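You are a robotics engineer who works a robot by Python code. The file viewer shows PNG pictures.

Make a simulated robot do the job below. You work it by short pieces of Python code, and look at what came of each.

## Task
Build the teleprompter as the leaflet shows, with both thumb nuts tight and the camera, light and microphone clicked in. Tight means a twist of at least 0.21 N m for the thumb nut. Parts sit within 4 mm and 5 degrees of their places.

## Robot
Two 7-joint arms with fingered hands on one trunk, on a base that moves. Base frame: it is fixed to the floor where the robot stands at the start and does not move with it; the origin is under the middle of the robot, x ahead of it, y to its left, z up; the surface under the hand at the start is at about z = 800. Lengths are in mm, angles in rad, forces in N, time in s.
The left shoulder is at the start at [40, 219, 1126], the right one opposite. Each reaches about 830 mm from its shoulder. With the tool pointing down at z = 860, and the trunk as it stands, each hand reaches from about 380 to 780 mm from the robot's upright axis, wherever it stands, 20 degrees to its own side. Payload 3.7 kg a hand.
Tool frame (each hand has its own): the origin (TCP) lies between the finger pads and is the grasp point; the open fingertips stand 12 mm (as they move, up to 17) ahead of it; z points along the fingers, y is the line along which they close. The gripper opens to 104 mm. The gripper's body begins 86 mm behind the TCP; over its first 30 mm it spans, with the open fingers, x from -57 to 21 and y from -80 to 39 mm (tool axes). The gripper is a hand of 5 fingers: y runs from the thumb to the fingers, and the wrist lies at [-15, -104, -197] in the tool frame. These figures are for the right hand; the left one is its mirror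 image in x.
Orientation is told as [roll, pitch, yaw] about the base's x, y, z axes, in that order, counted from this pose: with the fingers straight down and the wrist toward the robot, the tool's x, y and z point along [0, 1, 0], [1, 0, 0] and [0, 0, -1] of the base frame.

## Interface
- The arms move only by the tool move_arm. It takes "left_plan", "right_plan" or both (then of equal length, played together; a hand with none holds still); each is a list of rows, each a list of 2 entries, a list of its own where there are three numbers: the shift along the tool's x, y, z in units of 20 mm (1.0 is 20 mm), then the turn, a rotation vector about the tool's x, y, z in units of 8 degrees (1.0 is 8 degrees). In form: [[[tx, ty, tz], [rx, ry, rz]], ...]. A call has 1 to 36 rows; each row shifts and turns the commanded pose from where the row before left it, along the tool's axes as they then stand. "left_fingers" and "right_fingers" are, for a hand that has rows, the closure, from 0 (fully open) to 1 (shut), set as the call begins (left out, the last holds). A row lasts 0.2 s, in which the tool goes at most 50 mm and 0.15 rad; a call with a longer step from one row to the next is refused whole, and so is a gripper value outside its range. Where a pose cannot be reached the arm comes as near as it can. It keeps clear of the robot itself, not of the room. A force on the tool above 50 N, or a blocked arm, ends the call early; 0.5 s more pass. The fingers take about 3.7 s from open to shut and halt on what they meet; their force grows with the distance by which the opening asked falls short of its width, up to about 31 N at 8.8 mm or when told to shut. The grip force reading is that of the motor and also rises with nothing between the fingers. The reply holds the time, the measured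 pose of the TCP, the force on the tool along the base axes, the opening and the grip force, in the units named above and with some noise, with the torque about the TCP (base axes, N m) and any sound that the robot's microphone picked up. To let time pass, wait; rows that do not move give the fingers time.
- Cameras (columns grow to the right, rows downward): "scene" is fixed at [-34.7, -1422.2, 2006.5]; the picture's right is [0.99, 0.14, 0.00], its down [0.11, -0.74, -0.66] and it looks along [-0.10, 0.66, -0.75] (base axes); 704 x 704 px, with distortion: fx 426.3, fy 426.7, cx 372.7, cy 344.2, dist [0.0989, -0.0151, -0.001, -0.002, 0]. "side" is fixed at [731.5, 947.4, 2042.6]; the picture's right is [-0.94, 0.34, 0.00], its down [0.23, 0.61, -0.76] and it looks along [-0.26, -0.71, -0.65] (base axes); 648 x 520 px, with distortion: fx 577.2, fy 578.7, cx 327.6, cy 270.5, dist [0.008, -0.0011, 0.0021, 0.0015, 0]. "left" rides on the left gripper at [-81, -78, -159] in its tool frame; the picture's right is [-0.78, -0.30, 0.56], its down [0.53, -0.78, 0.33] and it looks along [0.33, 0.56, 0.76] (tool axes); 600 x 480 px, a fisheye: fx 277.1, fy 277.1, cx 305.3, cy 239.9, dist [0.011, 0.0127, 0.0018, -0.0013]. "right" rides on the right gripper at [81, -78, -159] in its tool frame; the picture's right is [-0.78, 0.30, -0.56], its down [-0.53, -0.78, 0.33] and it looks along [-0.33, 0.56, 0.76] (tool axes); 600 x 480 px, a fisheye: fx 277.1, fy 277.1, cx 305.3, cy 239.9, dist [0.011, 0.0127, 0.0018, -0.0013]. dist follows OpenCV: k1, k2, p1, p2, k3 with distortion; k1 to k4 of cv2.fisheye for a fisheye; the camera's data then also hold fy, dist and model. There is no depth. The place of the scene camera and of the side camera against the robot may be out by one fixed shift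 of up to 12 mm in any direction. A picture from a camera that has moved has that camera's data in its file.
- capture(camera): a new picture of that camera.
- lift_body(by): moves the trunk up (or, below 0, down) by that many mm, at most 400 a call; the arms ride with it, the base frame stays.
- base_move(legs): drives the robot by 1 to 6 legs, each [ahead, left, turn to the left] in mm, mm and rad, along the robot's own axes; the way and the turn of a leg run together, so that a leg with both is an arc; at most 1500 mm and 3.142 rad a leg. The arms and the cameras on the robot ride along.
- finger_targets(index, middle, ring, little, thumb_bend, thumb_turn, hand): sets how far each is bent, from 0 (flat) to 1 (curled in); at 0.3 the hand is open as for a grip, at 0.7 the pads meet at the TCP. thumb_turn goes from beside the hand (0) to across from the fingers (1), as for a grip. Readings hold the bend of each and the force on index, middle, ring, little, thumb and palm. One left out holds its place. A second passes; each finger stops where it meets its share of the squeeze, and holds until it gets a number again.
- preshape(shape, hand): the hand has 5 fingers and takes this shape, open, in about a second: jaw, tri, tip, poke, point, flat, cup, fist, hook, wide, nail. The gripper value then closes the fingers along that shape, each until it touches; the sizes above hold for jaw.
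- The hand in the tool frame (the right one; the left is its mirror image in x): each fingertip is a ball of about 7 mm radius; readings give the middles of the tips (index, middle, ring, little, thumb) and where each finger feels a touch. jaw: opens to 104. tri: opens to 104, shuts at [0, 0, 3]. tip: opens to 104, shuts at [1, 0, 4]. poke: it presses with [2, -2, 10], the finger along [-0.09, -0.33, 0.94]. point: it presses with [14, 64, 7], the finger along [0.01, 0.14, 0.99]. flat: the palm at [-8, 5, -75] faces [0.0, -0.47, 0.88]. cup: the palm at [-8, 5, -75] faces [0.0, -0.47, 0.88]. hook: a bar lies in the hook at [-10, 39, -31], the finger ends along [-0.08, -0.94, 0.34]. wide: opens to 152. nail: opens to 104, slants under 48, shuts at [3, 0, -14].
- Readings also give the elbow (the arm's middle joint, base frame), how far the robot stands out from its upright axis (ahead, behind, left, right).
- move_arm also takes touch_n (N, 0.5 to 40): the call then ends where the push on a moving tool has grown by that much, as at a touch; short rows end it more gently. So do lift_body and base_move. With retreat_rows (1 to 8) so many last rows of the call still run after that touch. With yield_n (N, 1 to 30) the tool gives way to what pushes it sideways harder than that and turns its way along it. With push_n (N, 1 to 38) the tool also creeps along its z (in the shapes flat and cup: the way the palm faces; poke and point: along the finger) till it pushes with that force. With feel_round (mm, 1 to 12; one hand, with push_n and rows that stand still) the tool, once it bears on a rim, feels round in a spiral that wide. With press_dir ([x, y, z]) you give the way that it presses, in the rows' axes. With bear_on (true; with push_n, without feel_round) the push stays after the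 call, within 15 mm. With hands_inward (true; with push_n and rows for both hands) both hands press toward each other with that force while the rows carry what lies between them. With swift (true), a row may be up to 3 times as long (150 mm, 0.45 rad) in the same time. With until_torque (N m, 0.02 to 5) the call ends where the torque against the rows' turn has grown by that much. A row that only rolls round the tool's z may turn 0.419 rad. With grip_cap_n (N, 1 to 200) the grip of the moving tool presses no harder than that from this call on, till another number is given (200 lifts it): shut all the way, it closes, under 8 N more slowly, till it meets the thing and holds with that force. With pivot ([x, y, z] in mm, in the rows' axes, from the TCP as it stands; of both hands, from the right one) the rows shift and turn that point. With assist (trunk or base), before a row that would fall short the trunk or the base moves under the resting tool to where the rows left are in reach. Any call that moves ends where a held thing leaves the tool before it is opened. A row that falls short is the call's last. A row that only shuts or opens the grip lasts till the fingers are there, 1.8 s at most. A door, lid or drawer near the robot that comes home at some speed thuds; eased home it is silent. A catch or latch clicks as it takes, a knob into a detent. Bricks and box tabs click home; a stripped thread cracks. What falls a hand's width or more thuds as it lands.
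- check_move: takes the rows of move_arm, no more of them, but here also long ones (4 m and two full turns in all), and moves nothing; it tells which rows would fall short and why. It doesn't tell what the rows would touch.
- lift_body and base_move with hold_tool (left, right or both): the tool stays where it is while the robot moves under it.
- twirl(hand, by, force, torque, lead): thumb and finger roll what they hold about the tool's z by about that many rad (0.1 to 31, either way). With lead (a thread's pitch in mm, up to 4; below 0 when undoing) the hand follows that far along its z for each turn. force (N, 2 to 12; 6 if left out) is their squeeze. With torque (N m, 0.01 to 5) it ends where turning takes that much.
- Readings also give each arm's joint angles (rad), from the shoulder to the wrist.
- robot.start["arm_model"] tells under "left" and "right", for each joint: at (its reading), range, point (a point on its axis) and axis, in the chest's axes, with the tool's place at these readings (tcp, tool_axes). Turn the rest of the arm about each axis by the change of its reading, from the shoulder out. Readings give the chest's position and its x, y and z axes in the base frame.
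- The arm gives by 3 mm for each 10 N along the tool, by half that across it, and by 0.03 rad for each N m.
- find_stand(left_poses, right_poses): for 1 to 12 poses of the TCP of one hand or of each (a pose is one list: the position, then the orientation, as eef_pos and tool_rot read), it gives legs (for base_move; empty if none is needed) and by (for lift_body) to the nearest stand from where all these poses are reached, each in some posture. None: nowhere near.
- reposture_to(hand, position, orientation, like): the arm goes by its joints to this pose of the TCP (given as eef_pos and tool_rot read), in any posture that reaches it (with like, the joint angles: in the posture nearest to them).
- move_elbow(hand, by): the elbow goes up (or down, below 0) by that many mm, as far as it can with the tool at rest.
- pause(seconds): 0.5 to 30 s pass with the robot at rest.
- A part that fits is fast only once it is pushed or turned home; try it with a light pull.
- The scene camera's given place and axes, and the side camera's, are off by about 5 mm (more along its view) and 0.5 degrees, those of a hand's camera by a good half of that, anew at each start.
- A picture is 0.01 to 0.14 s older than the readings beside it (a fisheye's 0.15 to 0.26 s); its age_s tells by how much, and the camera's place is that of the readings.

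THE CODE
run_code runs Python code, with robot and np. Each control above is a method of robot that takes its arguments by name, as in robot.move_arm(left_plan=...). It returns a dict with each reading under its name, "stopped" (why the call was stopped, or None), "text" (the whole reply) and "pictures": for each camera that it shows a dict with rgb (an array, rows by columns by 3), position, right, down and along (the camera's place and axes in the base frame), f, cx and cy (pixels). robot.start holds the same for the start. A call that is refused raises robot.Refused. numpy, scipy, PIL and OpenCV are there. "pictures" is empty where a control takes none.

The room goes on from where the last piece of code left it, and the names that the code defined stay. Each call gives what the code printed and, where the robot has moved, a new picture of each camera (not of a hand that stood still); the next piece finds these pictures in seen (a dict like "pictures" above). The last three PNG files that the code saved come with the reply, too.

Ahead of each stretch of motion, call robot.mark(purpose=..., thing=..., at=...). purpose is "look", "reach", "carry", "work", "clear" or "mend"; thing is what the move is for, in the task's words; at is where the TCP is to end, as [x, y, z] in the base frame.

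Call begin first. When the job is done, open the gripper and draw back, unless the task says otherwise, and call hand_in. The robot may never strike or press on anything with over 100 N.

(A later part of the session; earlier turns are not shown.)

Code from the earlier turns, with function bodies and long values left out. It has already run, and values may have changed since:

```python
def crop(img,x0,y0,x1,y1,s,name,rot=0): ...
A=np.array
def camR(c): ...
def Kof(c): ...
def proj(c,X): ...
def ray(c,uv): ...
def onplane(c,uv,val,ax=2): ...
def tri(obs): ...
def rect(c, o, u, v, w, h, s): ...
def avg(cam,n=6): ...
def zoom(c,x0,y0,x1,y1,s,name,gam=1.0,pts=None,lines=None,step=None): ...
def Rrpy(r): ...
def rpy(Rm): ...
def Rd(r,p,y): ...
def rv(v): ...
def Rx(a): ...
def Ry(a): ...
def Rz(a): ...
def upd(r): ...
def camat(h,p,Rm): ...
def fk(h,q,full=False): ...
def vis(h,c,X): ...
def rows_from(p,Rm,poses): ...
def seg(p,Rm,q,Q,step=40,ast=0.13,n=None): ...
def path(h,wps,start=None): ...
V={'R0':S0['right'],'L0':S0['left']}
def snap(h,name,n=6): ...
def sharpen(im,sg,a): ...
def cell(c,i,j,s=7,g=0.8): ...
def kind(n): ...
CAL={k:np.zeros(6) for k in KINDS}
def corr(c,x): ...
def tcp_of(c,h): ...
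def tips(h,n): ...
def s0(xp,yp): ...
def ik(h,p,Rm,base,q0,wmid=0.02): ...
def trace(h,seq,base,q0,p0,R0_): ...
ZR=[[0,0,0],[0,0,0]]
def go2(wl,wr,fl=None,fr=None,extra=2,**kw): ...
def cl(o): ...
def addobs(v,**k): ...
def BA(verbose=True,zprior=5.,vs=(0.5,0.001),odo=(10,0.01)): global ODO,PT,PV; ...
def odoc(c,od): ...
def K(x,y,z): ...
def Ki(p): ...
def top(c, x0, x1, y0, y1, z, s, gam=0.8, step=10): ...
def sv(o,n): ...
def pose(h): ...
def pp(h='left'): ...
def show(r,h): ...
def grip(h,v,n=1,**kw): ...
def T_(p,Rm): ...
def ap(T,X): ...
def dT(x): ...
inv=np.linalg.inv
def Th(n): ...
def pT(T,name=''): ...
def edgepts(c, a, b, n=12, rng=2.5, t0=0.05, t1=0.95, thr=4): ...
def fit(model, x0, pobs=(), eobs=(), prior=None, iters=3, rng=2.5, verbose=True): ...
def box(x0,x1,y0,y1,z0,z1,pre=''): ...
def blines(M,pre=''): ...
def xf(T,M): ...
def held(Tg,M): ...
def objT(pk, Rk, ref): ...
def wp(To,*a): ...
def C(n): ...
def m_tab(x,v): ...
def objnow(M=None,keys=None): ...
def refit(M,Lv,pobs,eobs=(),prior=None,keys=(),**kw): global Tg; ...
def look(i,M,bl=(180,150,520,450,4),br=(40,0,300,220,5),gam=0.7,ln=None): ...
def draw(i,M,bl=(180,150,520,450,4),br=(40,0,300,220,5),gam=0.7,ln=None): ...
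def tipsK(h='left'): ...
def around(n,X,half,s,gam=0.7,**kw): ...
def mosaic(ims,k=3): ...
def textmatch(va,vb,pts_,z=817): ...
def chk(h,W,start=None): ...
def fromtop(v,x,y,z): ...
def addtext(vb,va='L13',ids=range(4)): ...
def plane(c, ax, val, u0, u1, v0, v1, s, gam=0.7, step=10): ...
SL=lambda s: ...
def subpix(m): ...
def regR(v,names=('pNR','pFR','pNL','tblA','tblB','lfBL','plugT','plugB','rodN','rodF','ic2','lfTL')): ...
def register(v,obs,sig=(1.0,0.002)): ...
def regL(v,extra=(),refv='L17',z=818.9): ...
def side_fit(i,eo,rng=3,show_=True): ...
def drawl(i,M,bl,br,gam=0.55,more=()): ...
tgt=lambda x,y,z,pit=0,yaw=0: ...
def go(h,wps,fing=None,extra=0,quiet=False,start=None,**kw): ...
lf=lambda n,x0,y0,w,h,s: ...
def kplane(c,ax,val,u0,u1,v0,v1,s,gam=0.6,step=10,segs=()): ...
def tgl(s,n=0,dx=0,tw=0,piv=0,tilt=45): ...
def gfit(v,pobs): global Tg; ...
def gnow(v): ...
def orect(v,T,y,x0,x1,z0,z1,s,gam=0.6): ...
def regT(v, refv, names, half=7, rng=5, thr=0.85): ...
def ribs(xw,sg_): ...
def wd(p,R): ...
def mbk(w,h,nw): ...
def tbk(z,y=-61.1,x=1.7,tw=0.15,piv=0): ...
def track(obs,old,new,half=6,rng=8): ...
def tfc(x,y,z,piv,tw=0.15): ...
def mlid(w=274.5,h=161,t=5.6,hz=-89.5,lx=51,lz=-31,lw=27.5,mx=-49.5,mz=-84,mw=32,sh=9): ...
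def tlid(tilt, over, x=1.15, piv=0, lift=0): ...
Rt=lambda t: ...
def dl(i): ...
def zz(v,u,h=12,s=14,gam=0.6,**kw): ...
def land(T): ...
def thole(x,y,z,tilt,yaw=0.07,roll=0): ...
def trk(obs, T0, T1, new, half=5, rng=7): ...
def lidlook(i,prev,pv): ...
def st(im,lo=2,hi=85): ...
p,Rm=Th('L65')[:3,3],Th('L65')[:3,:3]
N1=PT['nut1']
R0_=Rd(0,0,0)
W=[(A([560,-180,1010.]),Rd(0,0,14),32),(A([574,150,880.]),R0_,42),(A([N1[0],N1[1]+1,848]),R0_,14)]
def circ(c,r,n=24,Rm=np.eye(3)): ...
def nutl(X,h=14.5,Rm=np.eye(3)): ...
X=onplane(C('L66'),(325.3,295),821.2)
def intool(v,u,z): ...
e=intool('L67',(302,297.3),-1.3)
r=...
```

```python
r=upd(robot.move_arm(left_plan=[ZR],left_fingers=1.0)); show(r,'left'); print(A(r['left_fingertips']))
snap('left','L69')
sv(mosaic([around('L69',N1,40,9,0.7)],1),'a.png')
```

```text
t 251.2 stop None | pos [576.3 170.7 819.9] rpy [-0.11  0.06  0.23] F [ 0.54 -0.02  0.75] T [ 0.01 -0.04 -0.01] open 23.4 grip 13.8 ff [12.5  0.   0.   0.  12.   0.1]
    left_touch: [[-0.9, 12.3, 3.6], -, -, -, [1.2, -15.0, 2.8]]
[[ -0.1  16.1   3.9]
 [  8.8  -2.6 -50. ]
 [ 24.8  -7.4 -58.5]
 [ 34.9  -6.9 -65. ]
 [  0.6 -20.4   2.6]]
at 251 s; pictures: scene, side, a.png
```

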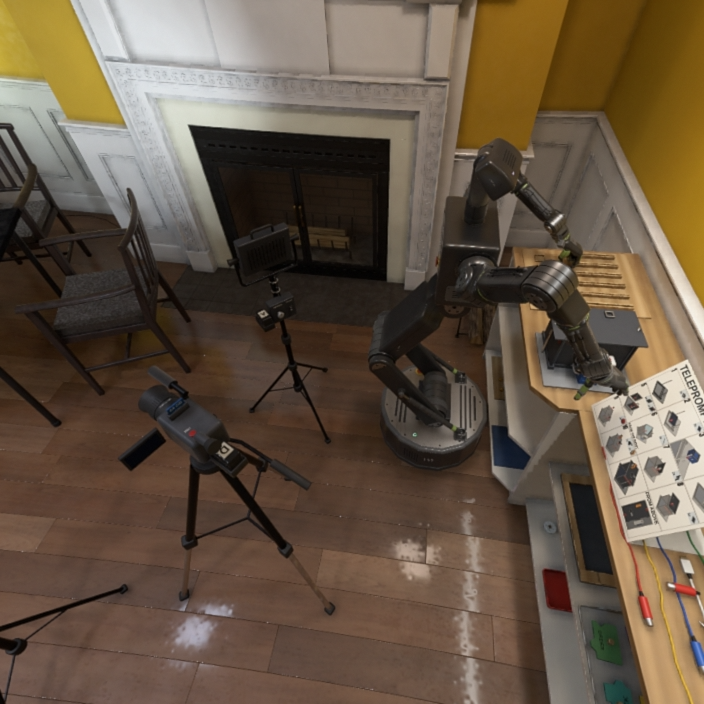

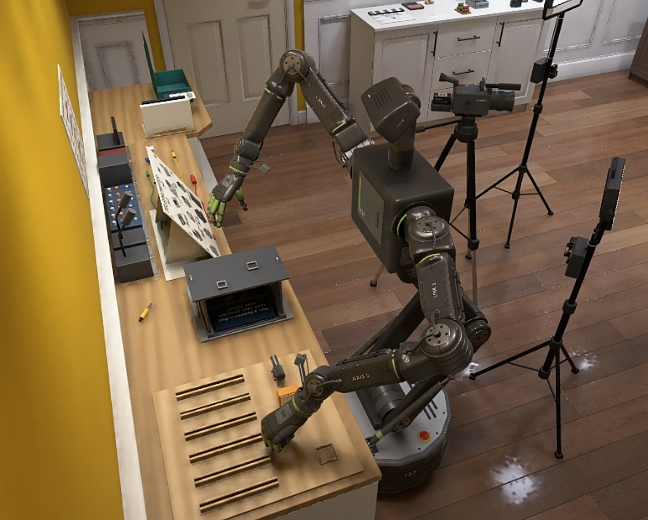

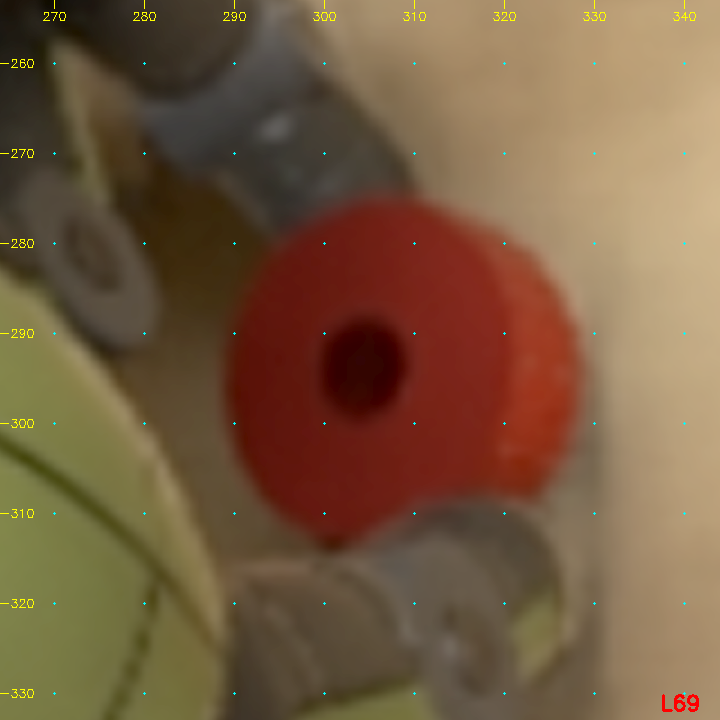

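```python
p,Rm=Th('L69')[:3,3],Th('L69')[:3,:3]; Ra=Rd(0,0,28); NC=A([0.15,-1.35,0]); RF=PT['rodF'].copy(); RN=PT['rodN'].copy()
at=lambda X,z,Rm: A([X[0],X[1],z])-Rm@NC
W=[(p+[0,0,24],Rm,8),(A([600,60,950.]),Rd(0,0,8),30),(A([650,-170,1015.]),Rd(0,0,20),36),(at(RF,1008,Ra)+[-3,15,0],Ra,28),(at(RF,992,Ra),Ra,8)]
if chk('left',W+[(at(RF,978,Ra),Ra)]+[(at(RF,976,Rd(0,0,a)),Rd(0,0,a)) for a in (0,-35,-70)]):
    robot.mark(purpose='carry',thing='thumb nut',at=at(RF,981,Ra).round().tolist())
    r=go('left',W,extra=3,start='L69')
    snap('left','L70'); snap('right','R70'); regR('R70')
    sv(mosaic([zz('L70',(312,297),40,8,0.7,pts=A([RF])),zz('R70',(284,25),25,12.8,0.7,pts=A([RF]))],2),'a.png')
```

```text
every row is in reach

t 257.5 stop None | pos [ 680.8 -326.1  991.2] rpy [ 0.29 -0.06 27.67] F [-0.17  0.13  0.05] T [-0.03 -0.03 -0.02] open 22.7 grip 13.5 ff [13.2  0.   0.1  0.  13.1  0. ]
    left_touch: [[0.0, 12.0, 4.3], -, -, -, [0.1, -14.4, 2.1]]
reg R70 9 [-0.34 -0.43  0.1 ] [-0.03 -0.04  0.08] max res 0.4
at 258 s; pictures: scene, left, side, a.png
```

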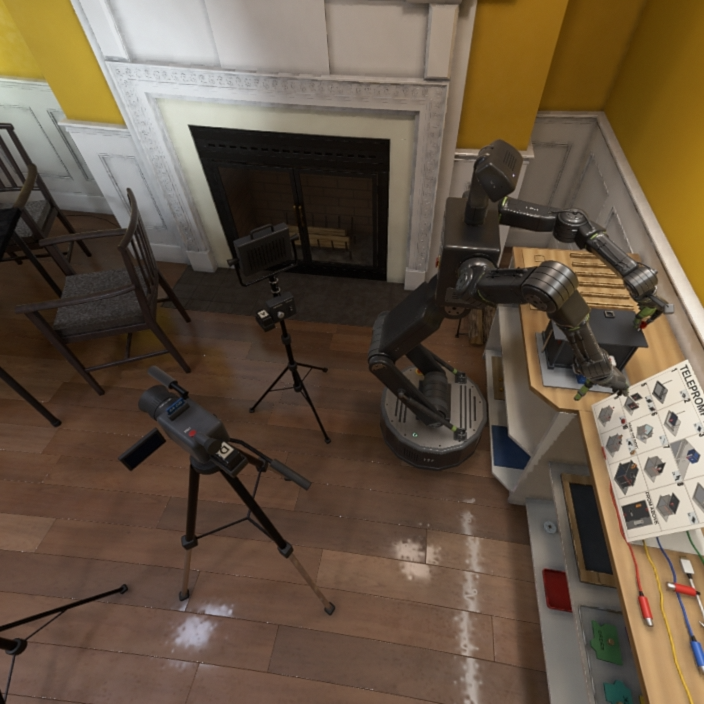

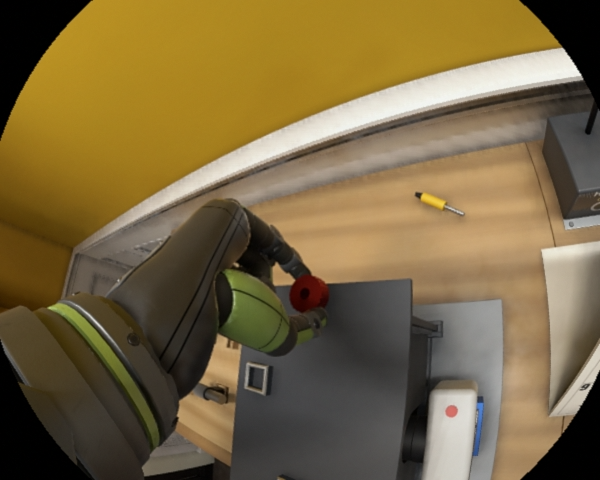

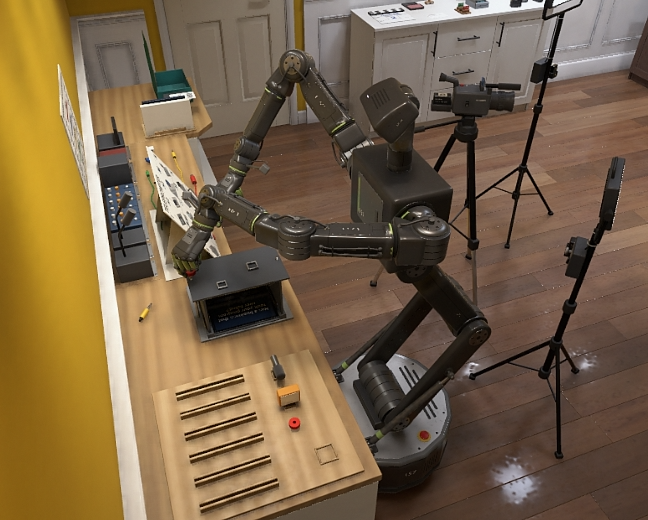

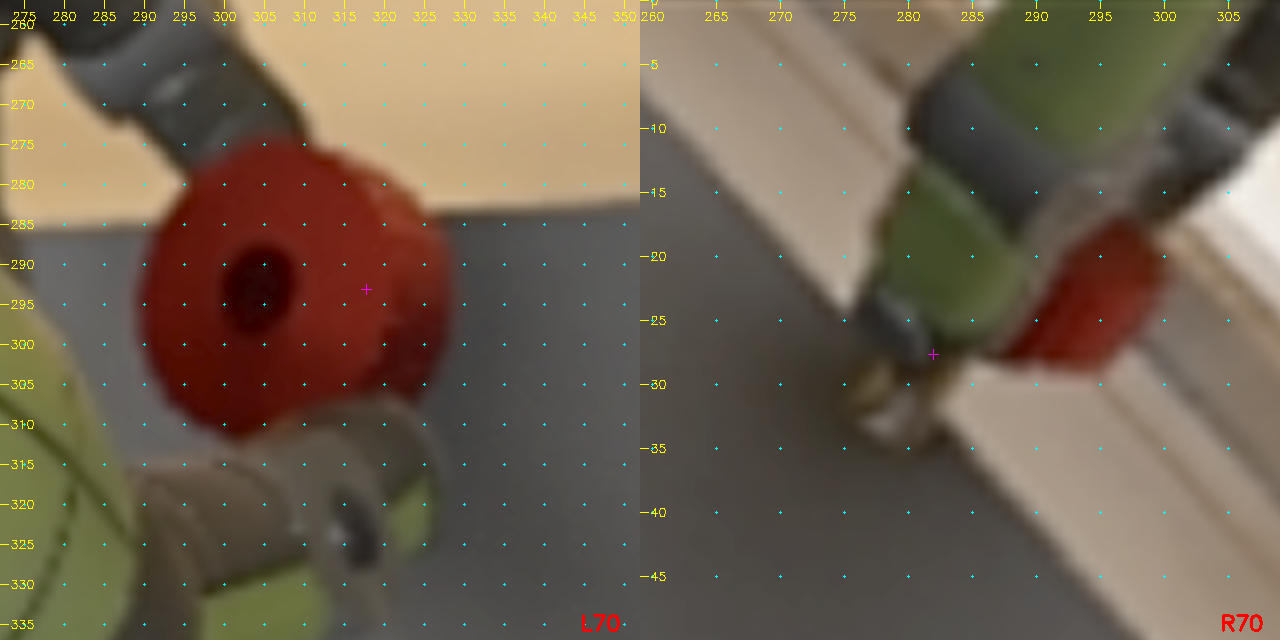

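```python
PT['lFB']=onplane(C('L65'),(384,122),961.3); PT['lFF']=onplane(C('L65'),(248.7,182),961.3); PT['lNF']=onplane(C('L65'),(238.3,449),960.7); PT['msk']=onplane(C('L65'),(310,356.5),967.7)
print({k:Ki(PT[k]).round(1) for k in ('lFB','lFF','lNF','msk')}, Ki(onplane(C('L65'),(314.7,158.3),961.3)),Ki(onplane(C('L65'),(327,458.5),960.7)))
regT('L70','L65',['lFB','msk','dot','pFR','plugT','plugB'],thr=0.75)
def ncen(v,u):
    e=intool(v,u,-1.0); c0=corr(V[v],CAL[kind(v)]); L=np.linalg.norm(ap(Th(v),e)-c0['position']); return e,C(v)['position']+ray(C(v),u)[0]*L
e,X=ncen('L70',(304.4,292.9)); print(e,Ki(X),X-RF)
sv(mosaic([kplane(C('L70'),2,961.3,20,160,-90,50,4.5,0.6),kplane(C('L65'),2,961.3,20,160,-90,50,4.5,0.6),zz('R70',(284,25),25,12.6,0.7,lines=nutl(X,11))],3),'a.png')
```

```text
{'lFB': array([137.6, -73.6, 961.3]), 'lFF': array([136.8,  86.8, 961.3]), 'lNF': array([-136.1,   88.2,  960.7]), 'msk': array([-48.5,   6.7, 967.7])} [127.65  -0.33 961.3 ] [-125.54   -0.97  960.7 ]
reg L70 5 [-1.01 -2.4  -0.79] [ 0.12 -0.38  0.13] max res 5.0
[-0.11 -0.53 -1.  ] [124.56  -3.3  991.05] [-3.54 -2.79 18.83]
at 258 s; pictures: a.png
```

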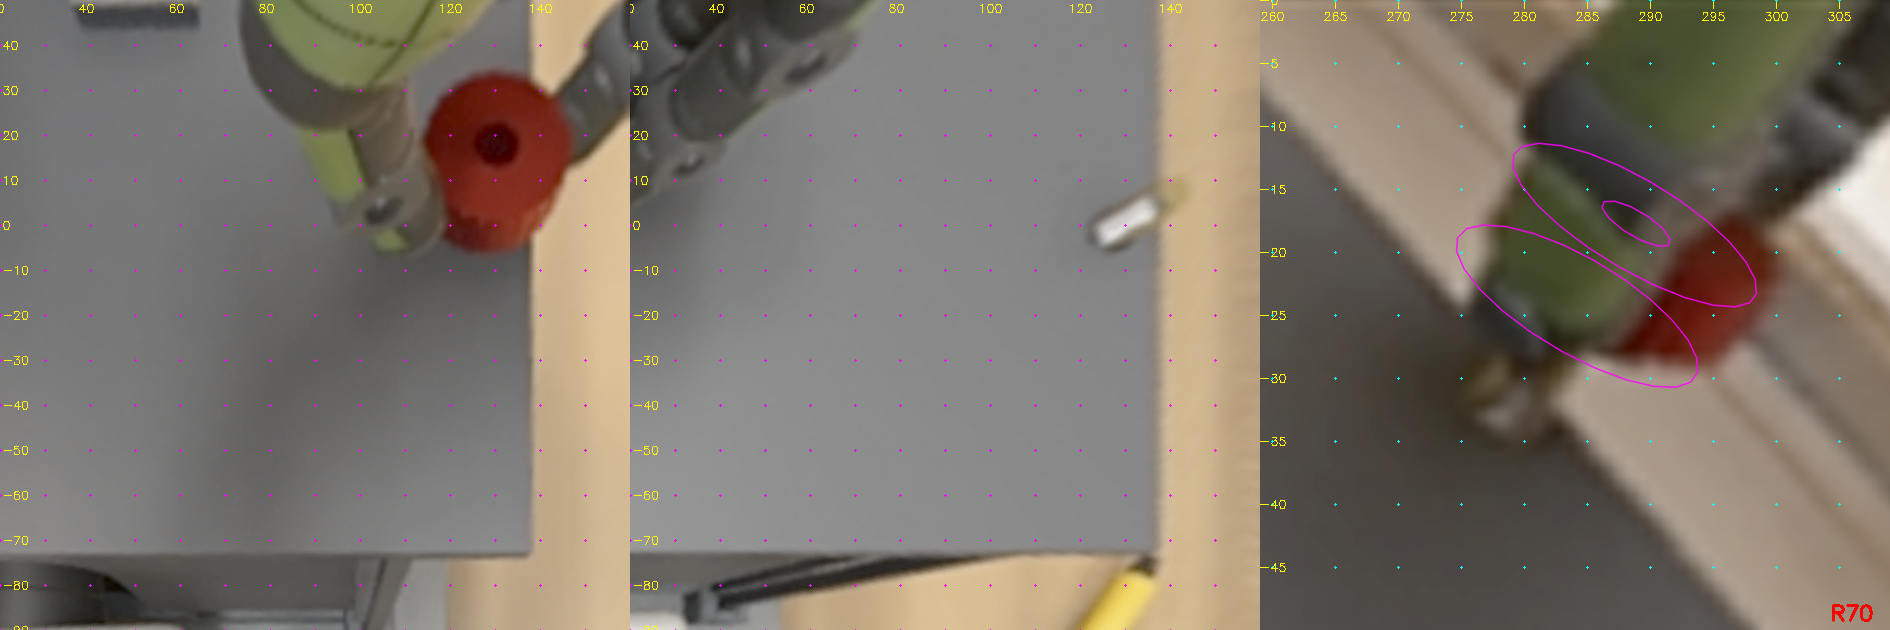

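```python
PV.pop('L70'); ks=['lFB','msk','dot','pFR','plugT','plugB']
sv(mosaic([zz('L70',proj(C('L70'),PT[k])[0],18 if k=='msk' else 9,10 if k=='msk' else 20,0.6,pts=A([PT[k]])) for k in ks],3),'a.png')
e,X=ncen('L70',(304.4,292.9)); print(e,Ki(X),X-RF)
```

```text
[-0.11 -0.53 -1.  ] [124.76  -1.31 991.39] [-3.36 -0.8  19.17]
at 258 s; pictures: a.png
```

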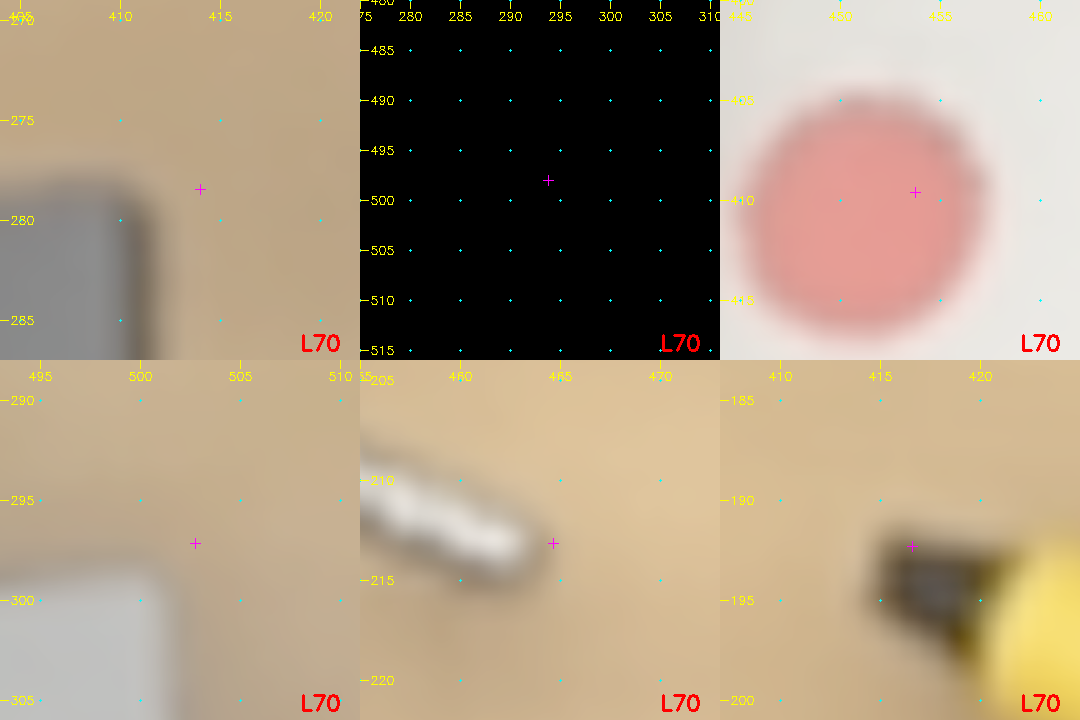

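```python
PT['lFB']=K(138.3,-73,961.3)
register('L70',[('lFB',(411.6,278)),('dot',(451,410.8)),('pFR',(501.6,297.9)),('plugT',(463.8,213.9)),('plugB',(415.2,193.7))],sig=(1.5,0.002))
e,X=ncen('L70',(304.4,292.9)); print(e,Ki(X),X-RF)
p,Rm=Th('L70')[:3,3],Th('L70')[:3,:3]; d=RF-X; d[2]=0
r=go('left',[(p+d+[0,0,-4],Rm,2.5),(p+d+[0,0,-15],Rm,1.3)],extra=2,start='L70',touch_n=1.8)
snap('left','L71'); snap('right','R71'); regR('R71'); LM3=['lFB','dot','pFR','plugT','plugB']; regT('L71','L70',LM3)
sv(mosaic([zz('L71',(312,297),40,8,0.5,pts=A([RF])),zz('R71',(284,25),25,12.8,0.7,pts=A([RF]))],2),'a.png')
e,X=ncen('L71',(304.4,292.9)); print(Ki(X),X-RF)
```

```text
reg L70 5 [ 0.13 -1.18 -0.53] [-0.08 -0.14  0.05] max res 0.7
[-0.11 -0.53 -1.  ] [125.19  -2.71 990.77] [-2.91 -2.2  18.55]
t 260.1 stop stopped in row 10 (left hand): the force on the tool changed by as much as was asked; the commanded pose now lies on the row's line, as far along as the tool got | pos [ 683.9 -323.9  978.1] rpy [ 0.29 -0.06 27.56] F [-0.5 -1.3 -1.1] T [0.   0.   0.02] open 22.8 grip 13.7 ff [12.6  0.   0.   0.  13.4  0.1]
    left_touch: [[0.0, 12.5, 5.0], -, -, -, [-0.2, -14.7, 2.0]]
    stopped in row 10 (left hand): the force on the tool changed by as much as was asked; the commanded pose now lies on the row's line, as far along as the tool got
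reg R71 9 [-0.32 -0.43  0.21] [-0.01 -0.02  0.07] max res 0.4
reg L71 5 [-1.45  0.16  0.42] [-0.09  0.03 -0.04] max res 0.3
[127.74   0.99 979.81] [-0.39  1.52  7.59]
at 260 s; pictures: scene, left, side, a.png
```

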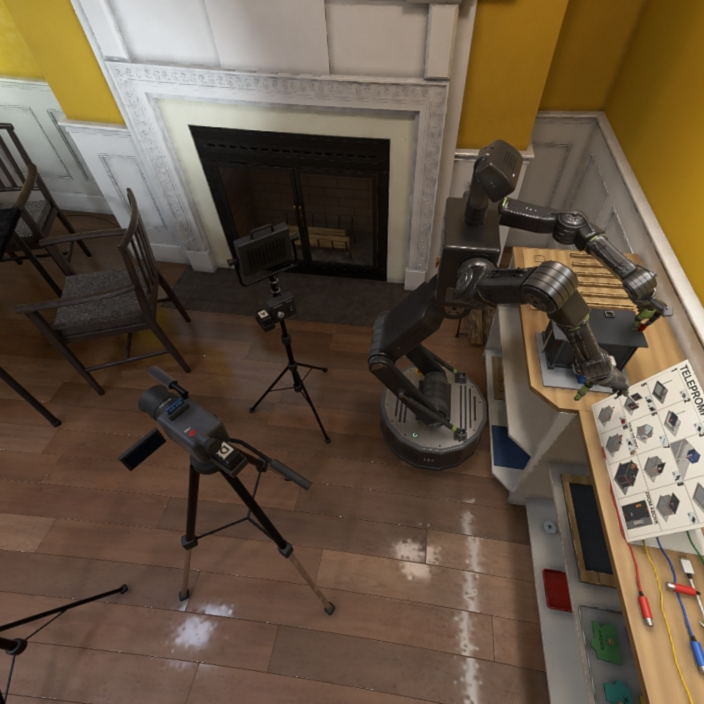

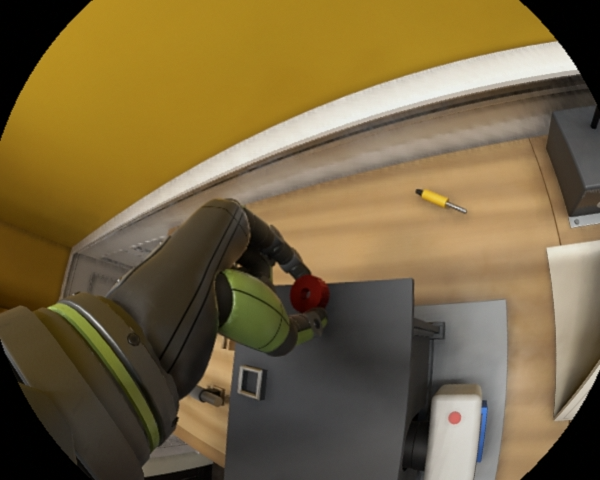

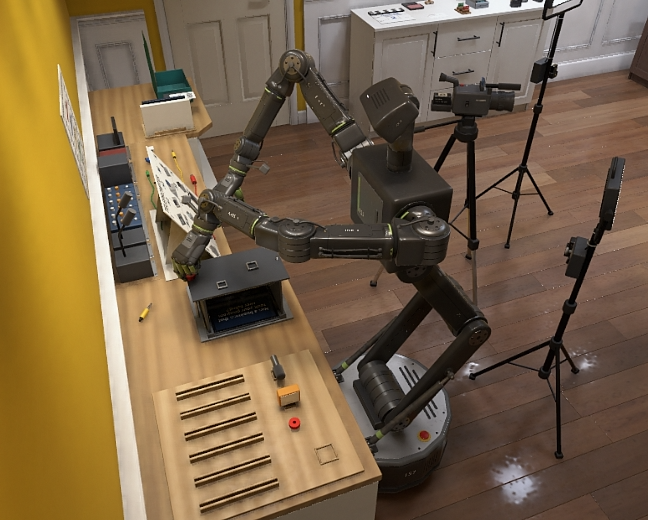

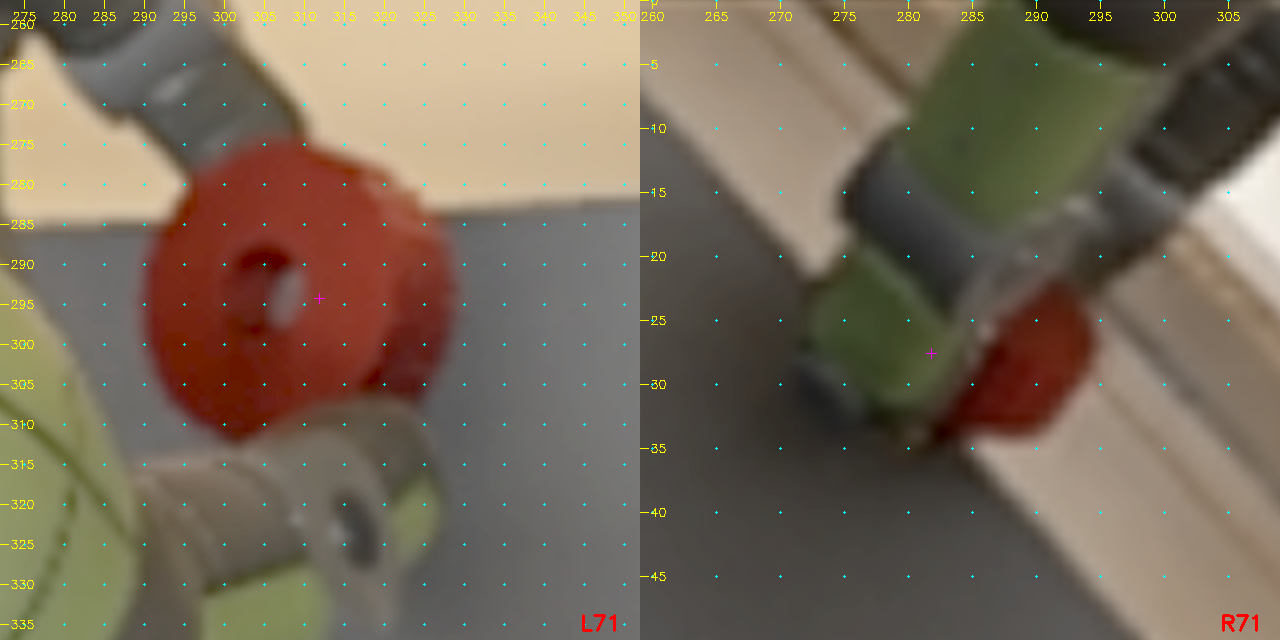

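```python
robot.mark(purpose='work',thing='thumb nut',at=[round(RF[0]),round(RF[1]),973])
p,Rm=Th('L71')[:3,3],Th('L71')[:3,:3]
rows=rows_from(p,Rm,[(p+[0,-0.7,0],Rm)])+[ZR]+[[[0,0,0],[0,0,1.35]]]*9+[ZR]*2
r=upd(robot.move_arm(left_plan=rows,push_n=2.5,pivot=[0,-0.9,0],until_torque=0.15)); show(r,'left')
snap('left','L72'); snap('right','R72'); regR('R72')
sv(mosaic([zz('L72',(312,297),40,8,0.5),zz('R72',(284,25),25,12.8,0.7,lines=nutl(A([RF[0],RF[1],979.5]),11))],2),'a.png')
```

```text
t 262.8 stop None | pos [ 682.2 -326.9  977.6] rpy [  0.    0.  -69.9] F [0.44 0.7  2.79] T [-0.02 -0.01  0.05] open 23.2 grip 13.8 ff [13.1  0.   0.1  0.  12.9  0. ]
    left_touch: [[0.2, 12.2, 4.1], -, -, -, [0.1, -14.3, 2.1]]
reg R72 9 [-0.38 -0.47  0.08] [-0.03 -0.02  0.06] max res 0.3
at 263 s; pictures: scene, left, side, a.png
```

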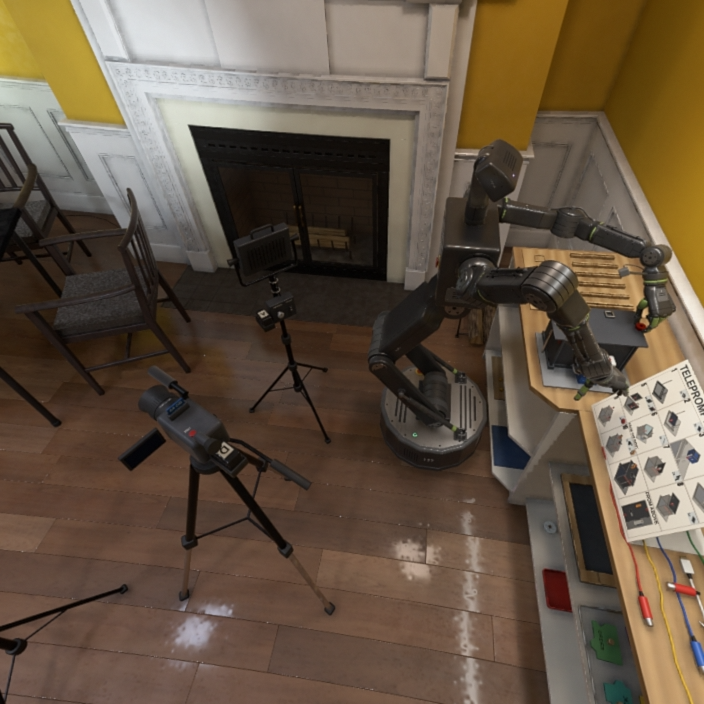

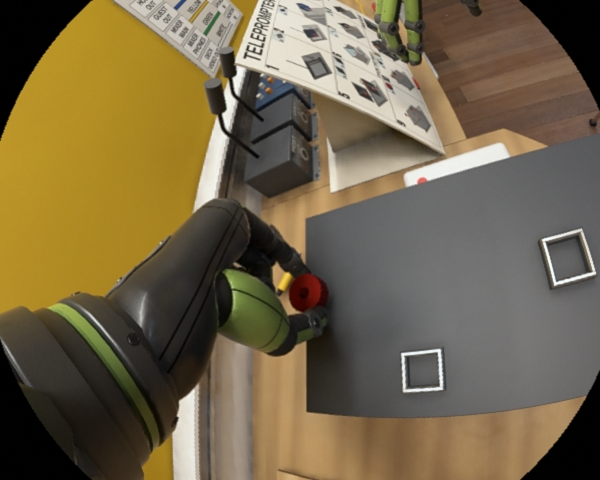

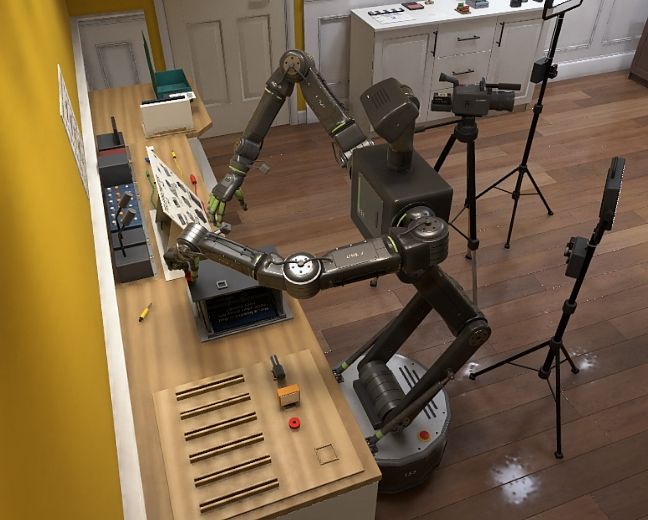

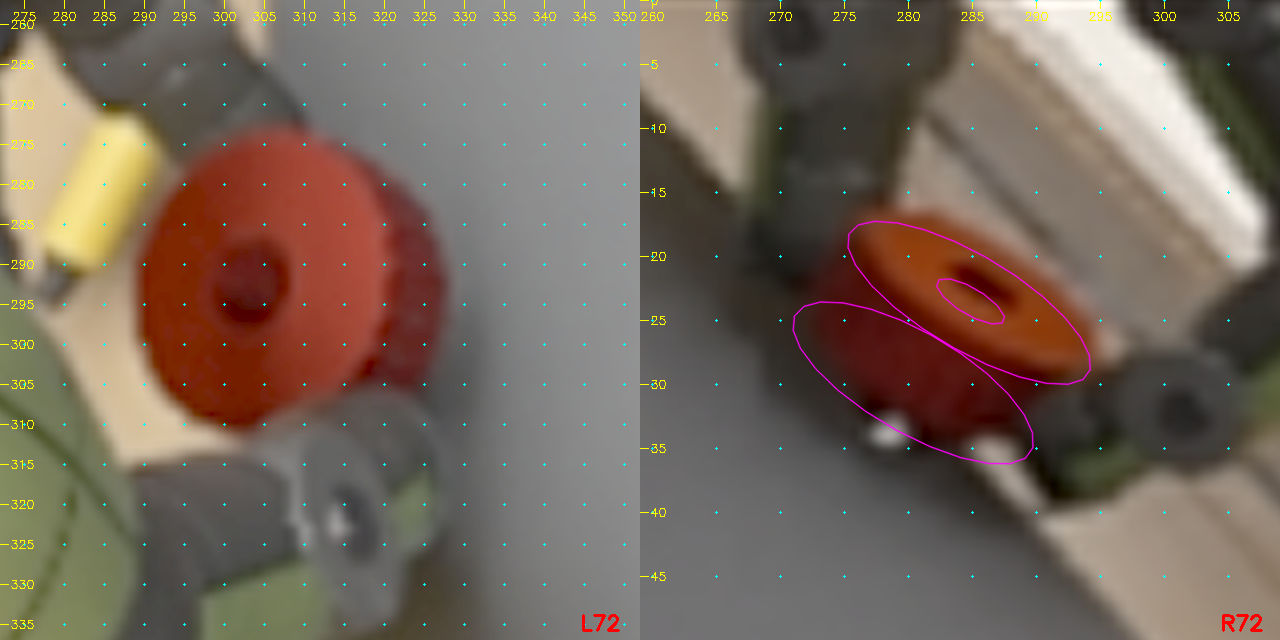

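```python
r=upd(robot.twirl(hand='left',by=12.57,force=6,torque=0.3,lead=1.25)); show(r,'left')
snap('left','L73'); snap('right','R73'); regR('R73')
sv(mosaic([zz('L73',(312,297),40,8,0.5),zz('R73',(284,25),25,12.8,0.7,lines=nutl(A([RF[0],RF[1],979.5]),11))],2),'a.png')
```

```text
t 304.7 stop None | pos [ 682.5 -325.   974.5] rpy [  0.     0.17 -69.61] F [-0.2 -0.6  0. ] T [-0.01  0.01 -0.02] open 33.0 grip 0.0 ff [0.  0.  0.  0.1 0.1 0.1]
    fingers rolled: 12.549
    strokes: 21
reg R73 9 [-0.32 -0.12  0.15] [-0.05 -0.04  0.07] max res 0.3
at 305 s; pictures: scene, left, side, a.png
```

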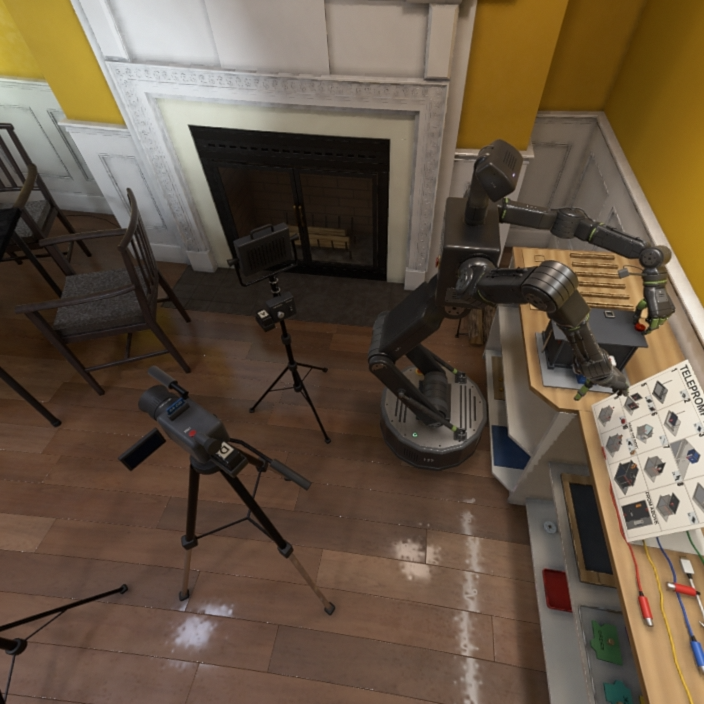

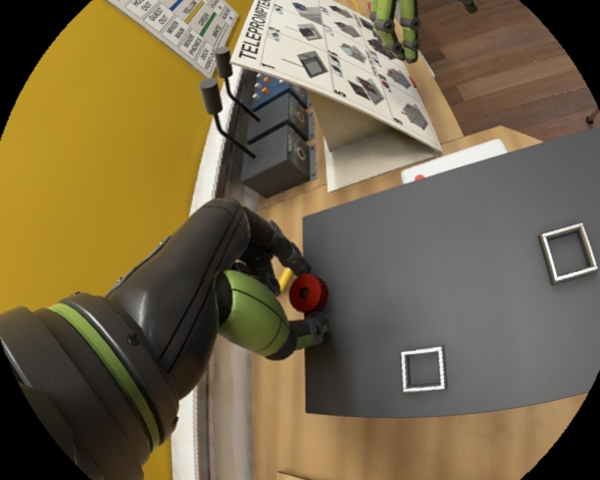

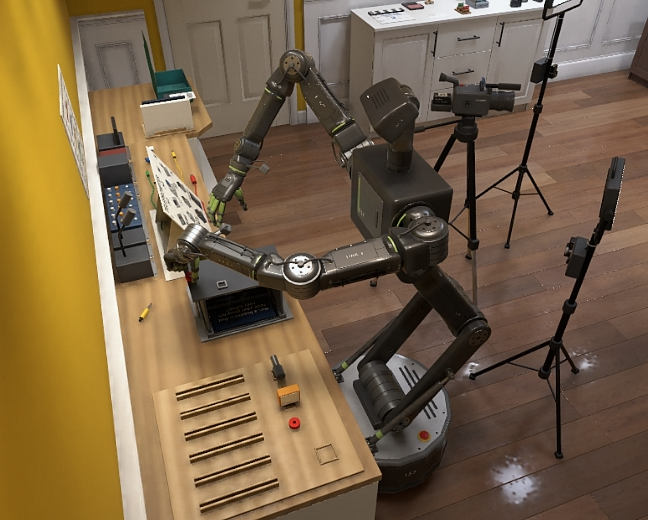

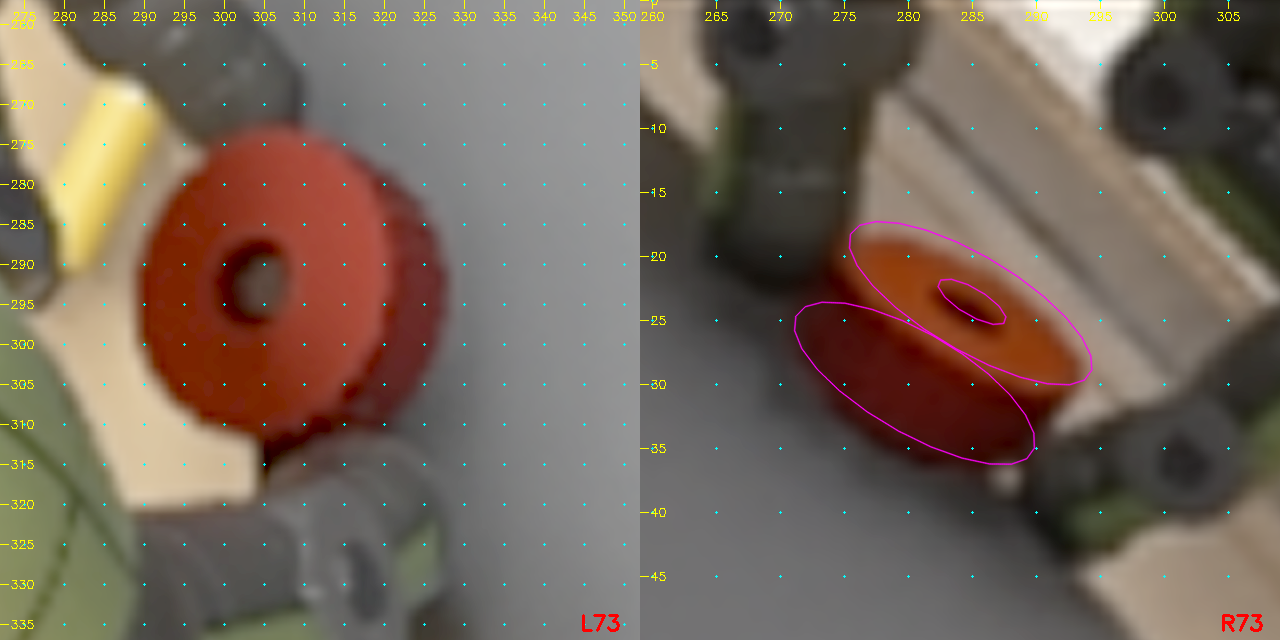

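```python
r=upd(robot.twirl(hand='left',by=18,force=6,torque=0.3,lead=0.25)); show(r,'left')
snap('left','L74'); snap('right','R74'); regR('R74')
sv(mosaic([zz('L74',(312,297),40,8,0.5),zz('R74',(284,25),25,12.8,0.7,lines=nutl(A([RF[0],RF[1],972.3]),11))],2),'a.png')
```

```text
t 363.0 stop it turns too hard, or the strokes slip, at about 0.14 N m | pos [ 674.4 -324.1  974.3] rpy [ -0.86   0.69 -69.39] F [-0.12  0.1   0.49] T [-0.01  0.01 -0.01] open 37.8 grip 0.2 ff [0.  0.  0.  0.  0.5 0. ]
    left_touch: [-, -, -, -, [-2.4, -29.9, 13.2]]
    fingers rolled: 10.664
    strokes: 15
    stopped: it turns too hard, or the strokes slip, at about 0.14 N m
reg R74 9 [-0.45 -0.18  0.16] [-0.05 -0.05  0.07] max res 0.3
at 363 s; pictures: scene, left, side, a.png
```

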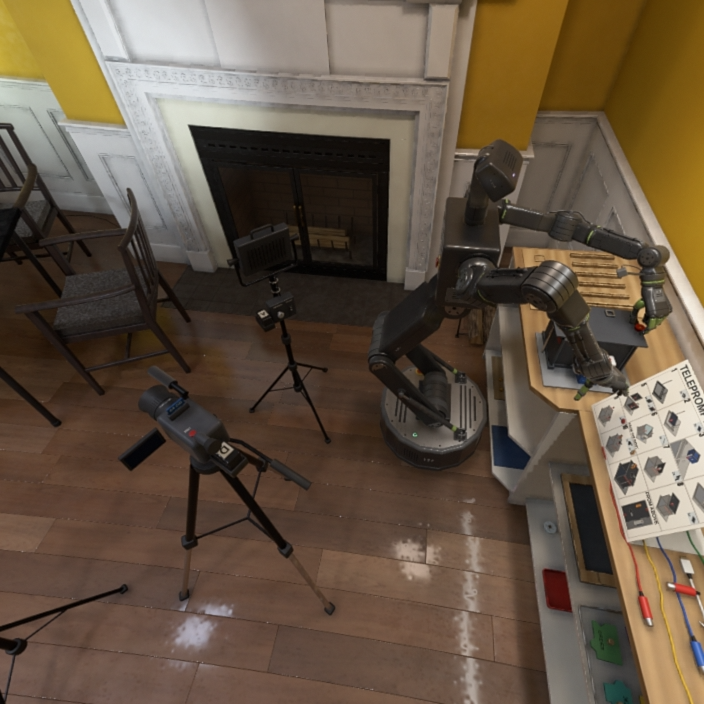

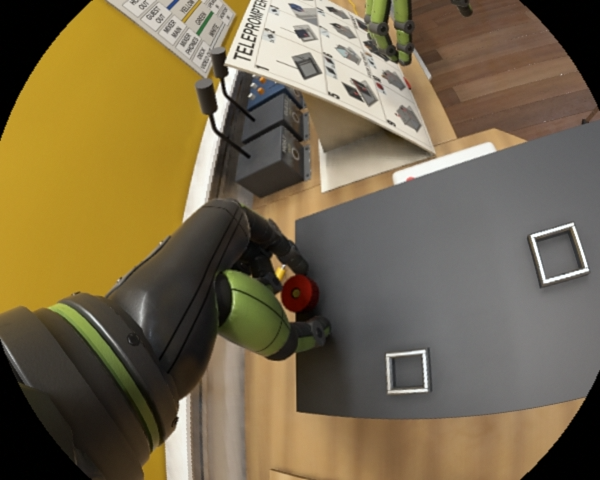

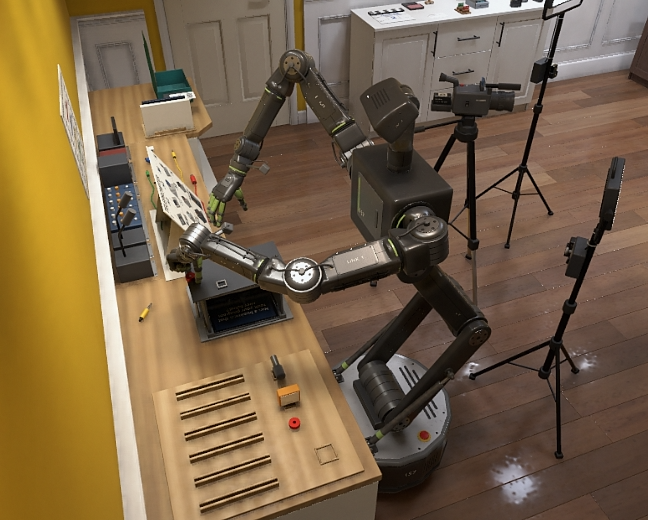

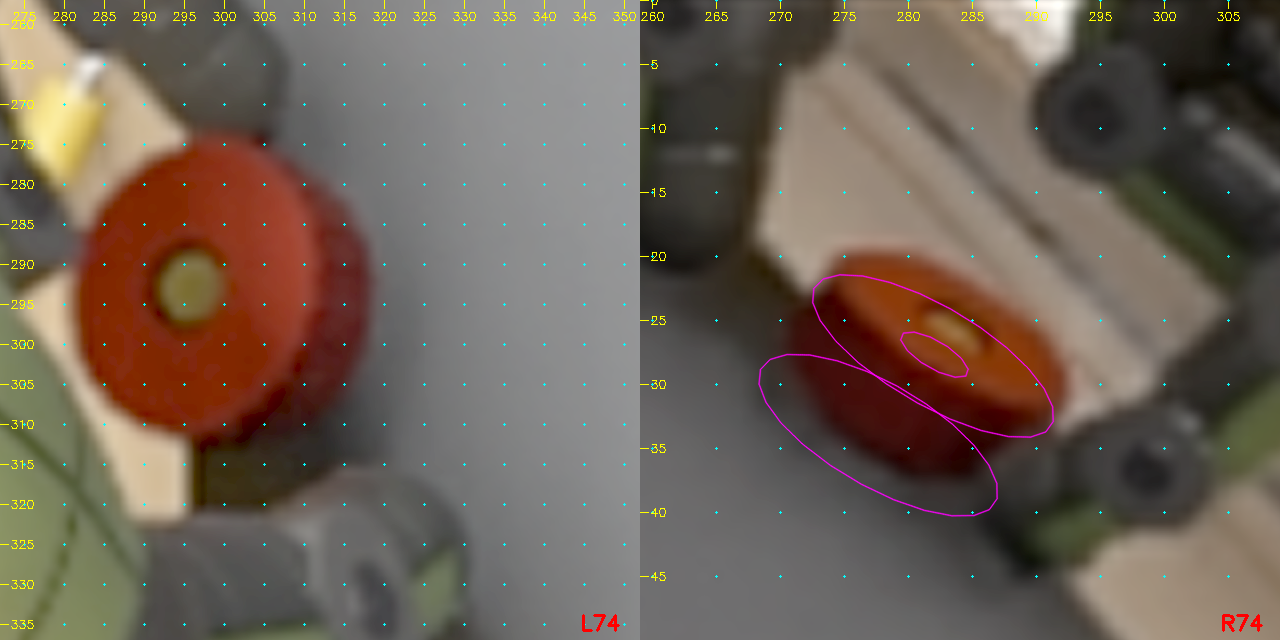

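```python
e=intool('L74',(295.5,293),-0.3); X=ap(Th('L74'),e); print(e,X,RF)
p,Rm=Th('L74')[:3,3],Th('L74')[:3,:3]; Ra=Rd(0,0,5); NC=A([0.1,-1.1,0])
r=go('left',[(at(X,p[2]+2,Rd(0,0,-62)),Rd(0,0,-62),5,0.14),(at(X,p[2]+1.2,Ra),Ra,5,0.145)],extra=3,start='L74')
snap('left','L75'); sv(zz('L75',(312,297),40,8,0.5,pts=A([ap(Th('L75'),A([0.1,-1.1,0.5]))])),'a.png'); print(A(r['left_fingertips']))
```

```text
[ 7.37  3.49 -0.3 ] [ 682.96 -323.63  973.85] [ 682.32 -325.42  972.22]
t 366.0 stop None | pos [ 684.2 -325.   975.3] rpy [0.   0.23 5.1 ] F [ 0.18  0.14 -0.11] T [ 0.   -0.02 -0.01] open 38.6 grip 0.1 ff [0. 0. 0. 0. 0. 0.]
[[  0.1  25.2   4.7]
 [  7.8  -3.8 -48.1]
 [ 25.1  -6.8 -55.7]
 [ 36.   -7.  -61.9]
 [ -0.2 -25.7   3.2]]
at 366 s; pictures: scene, left, side, a.png
```

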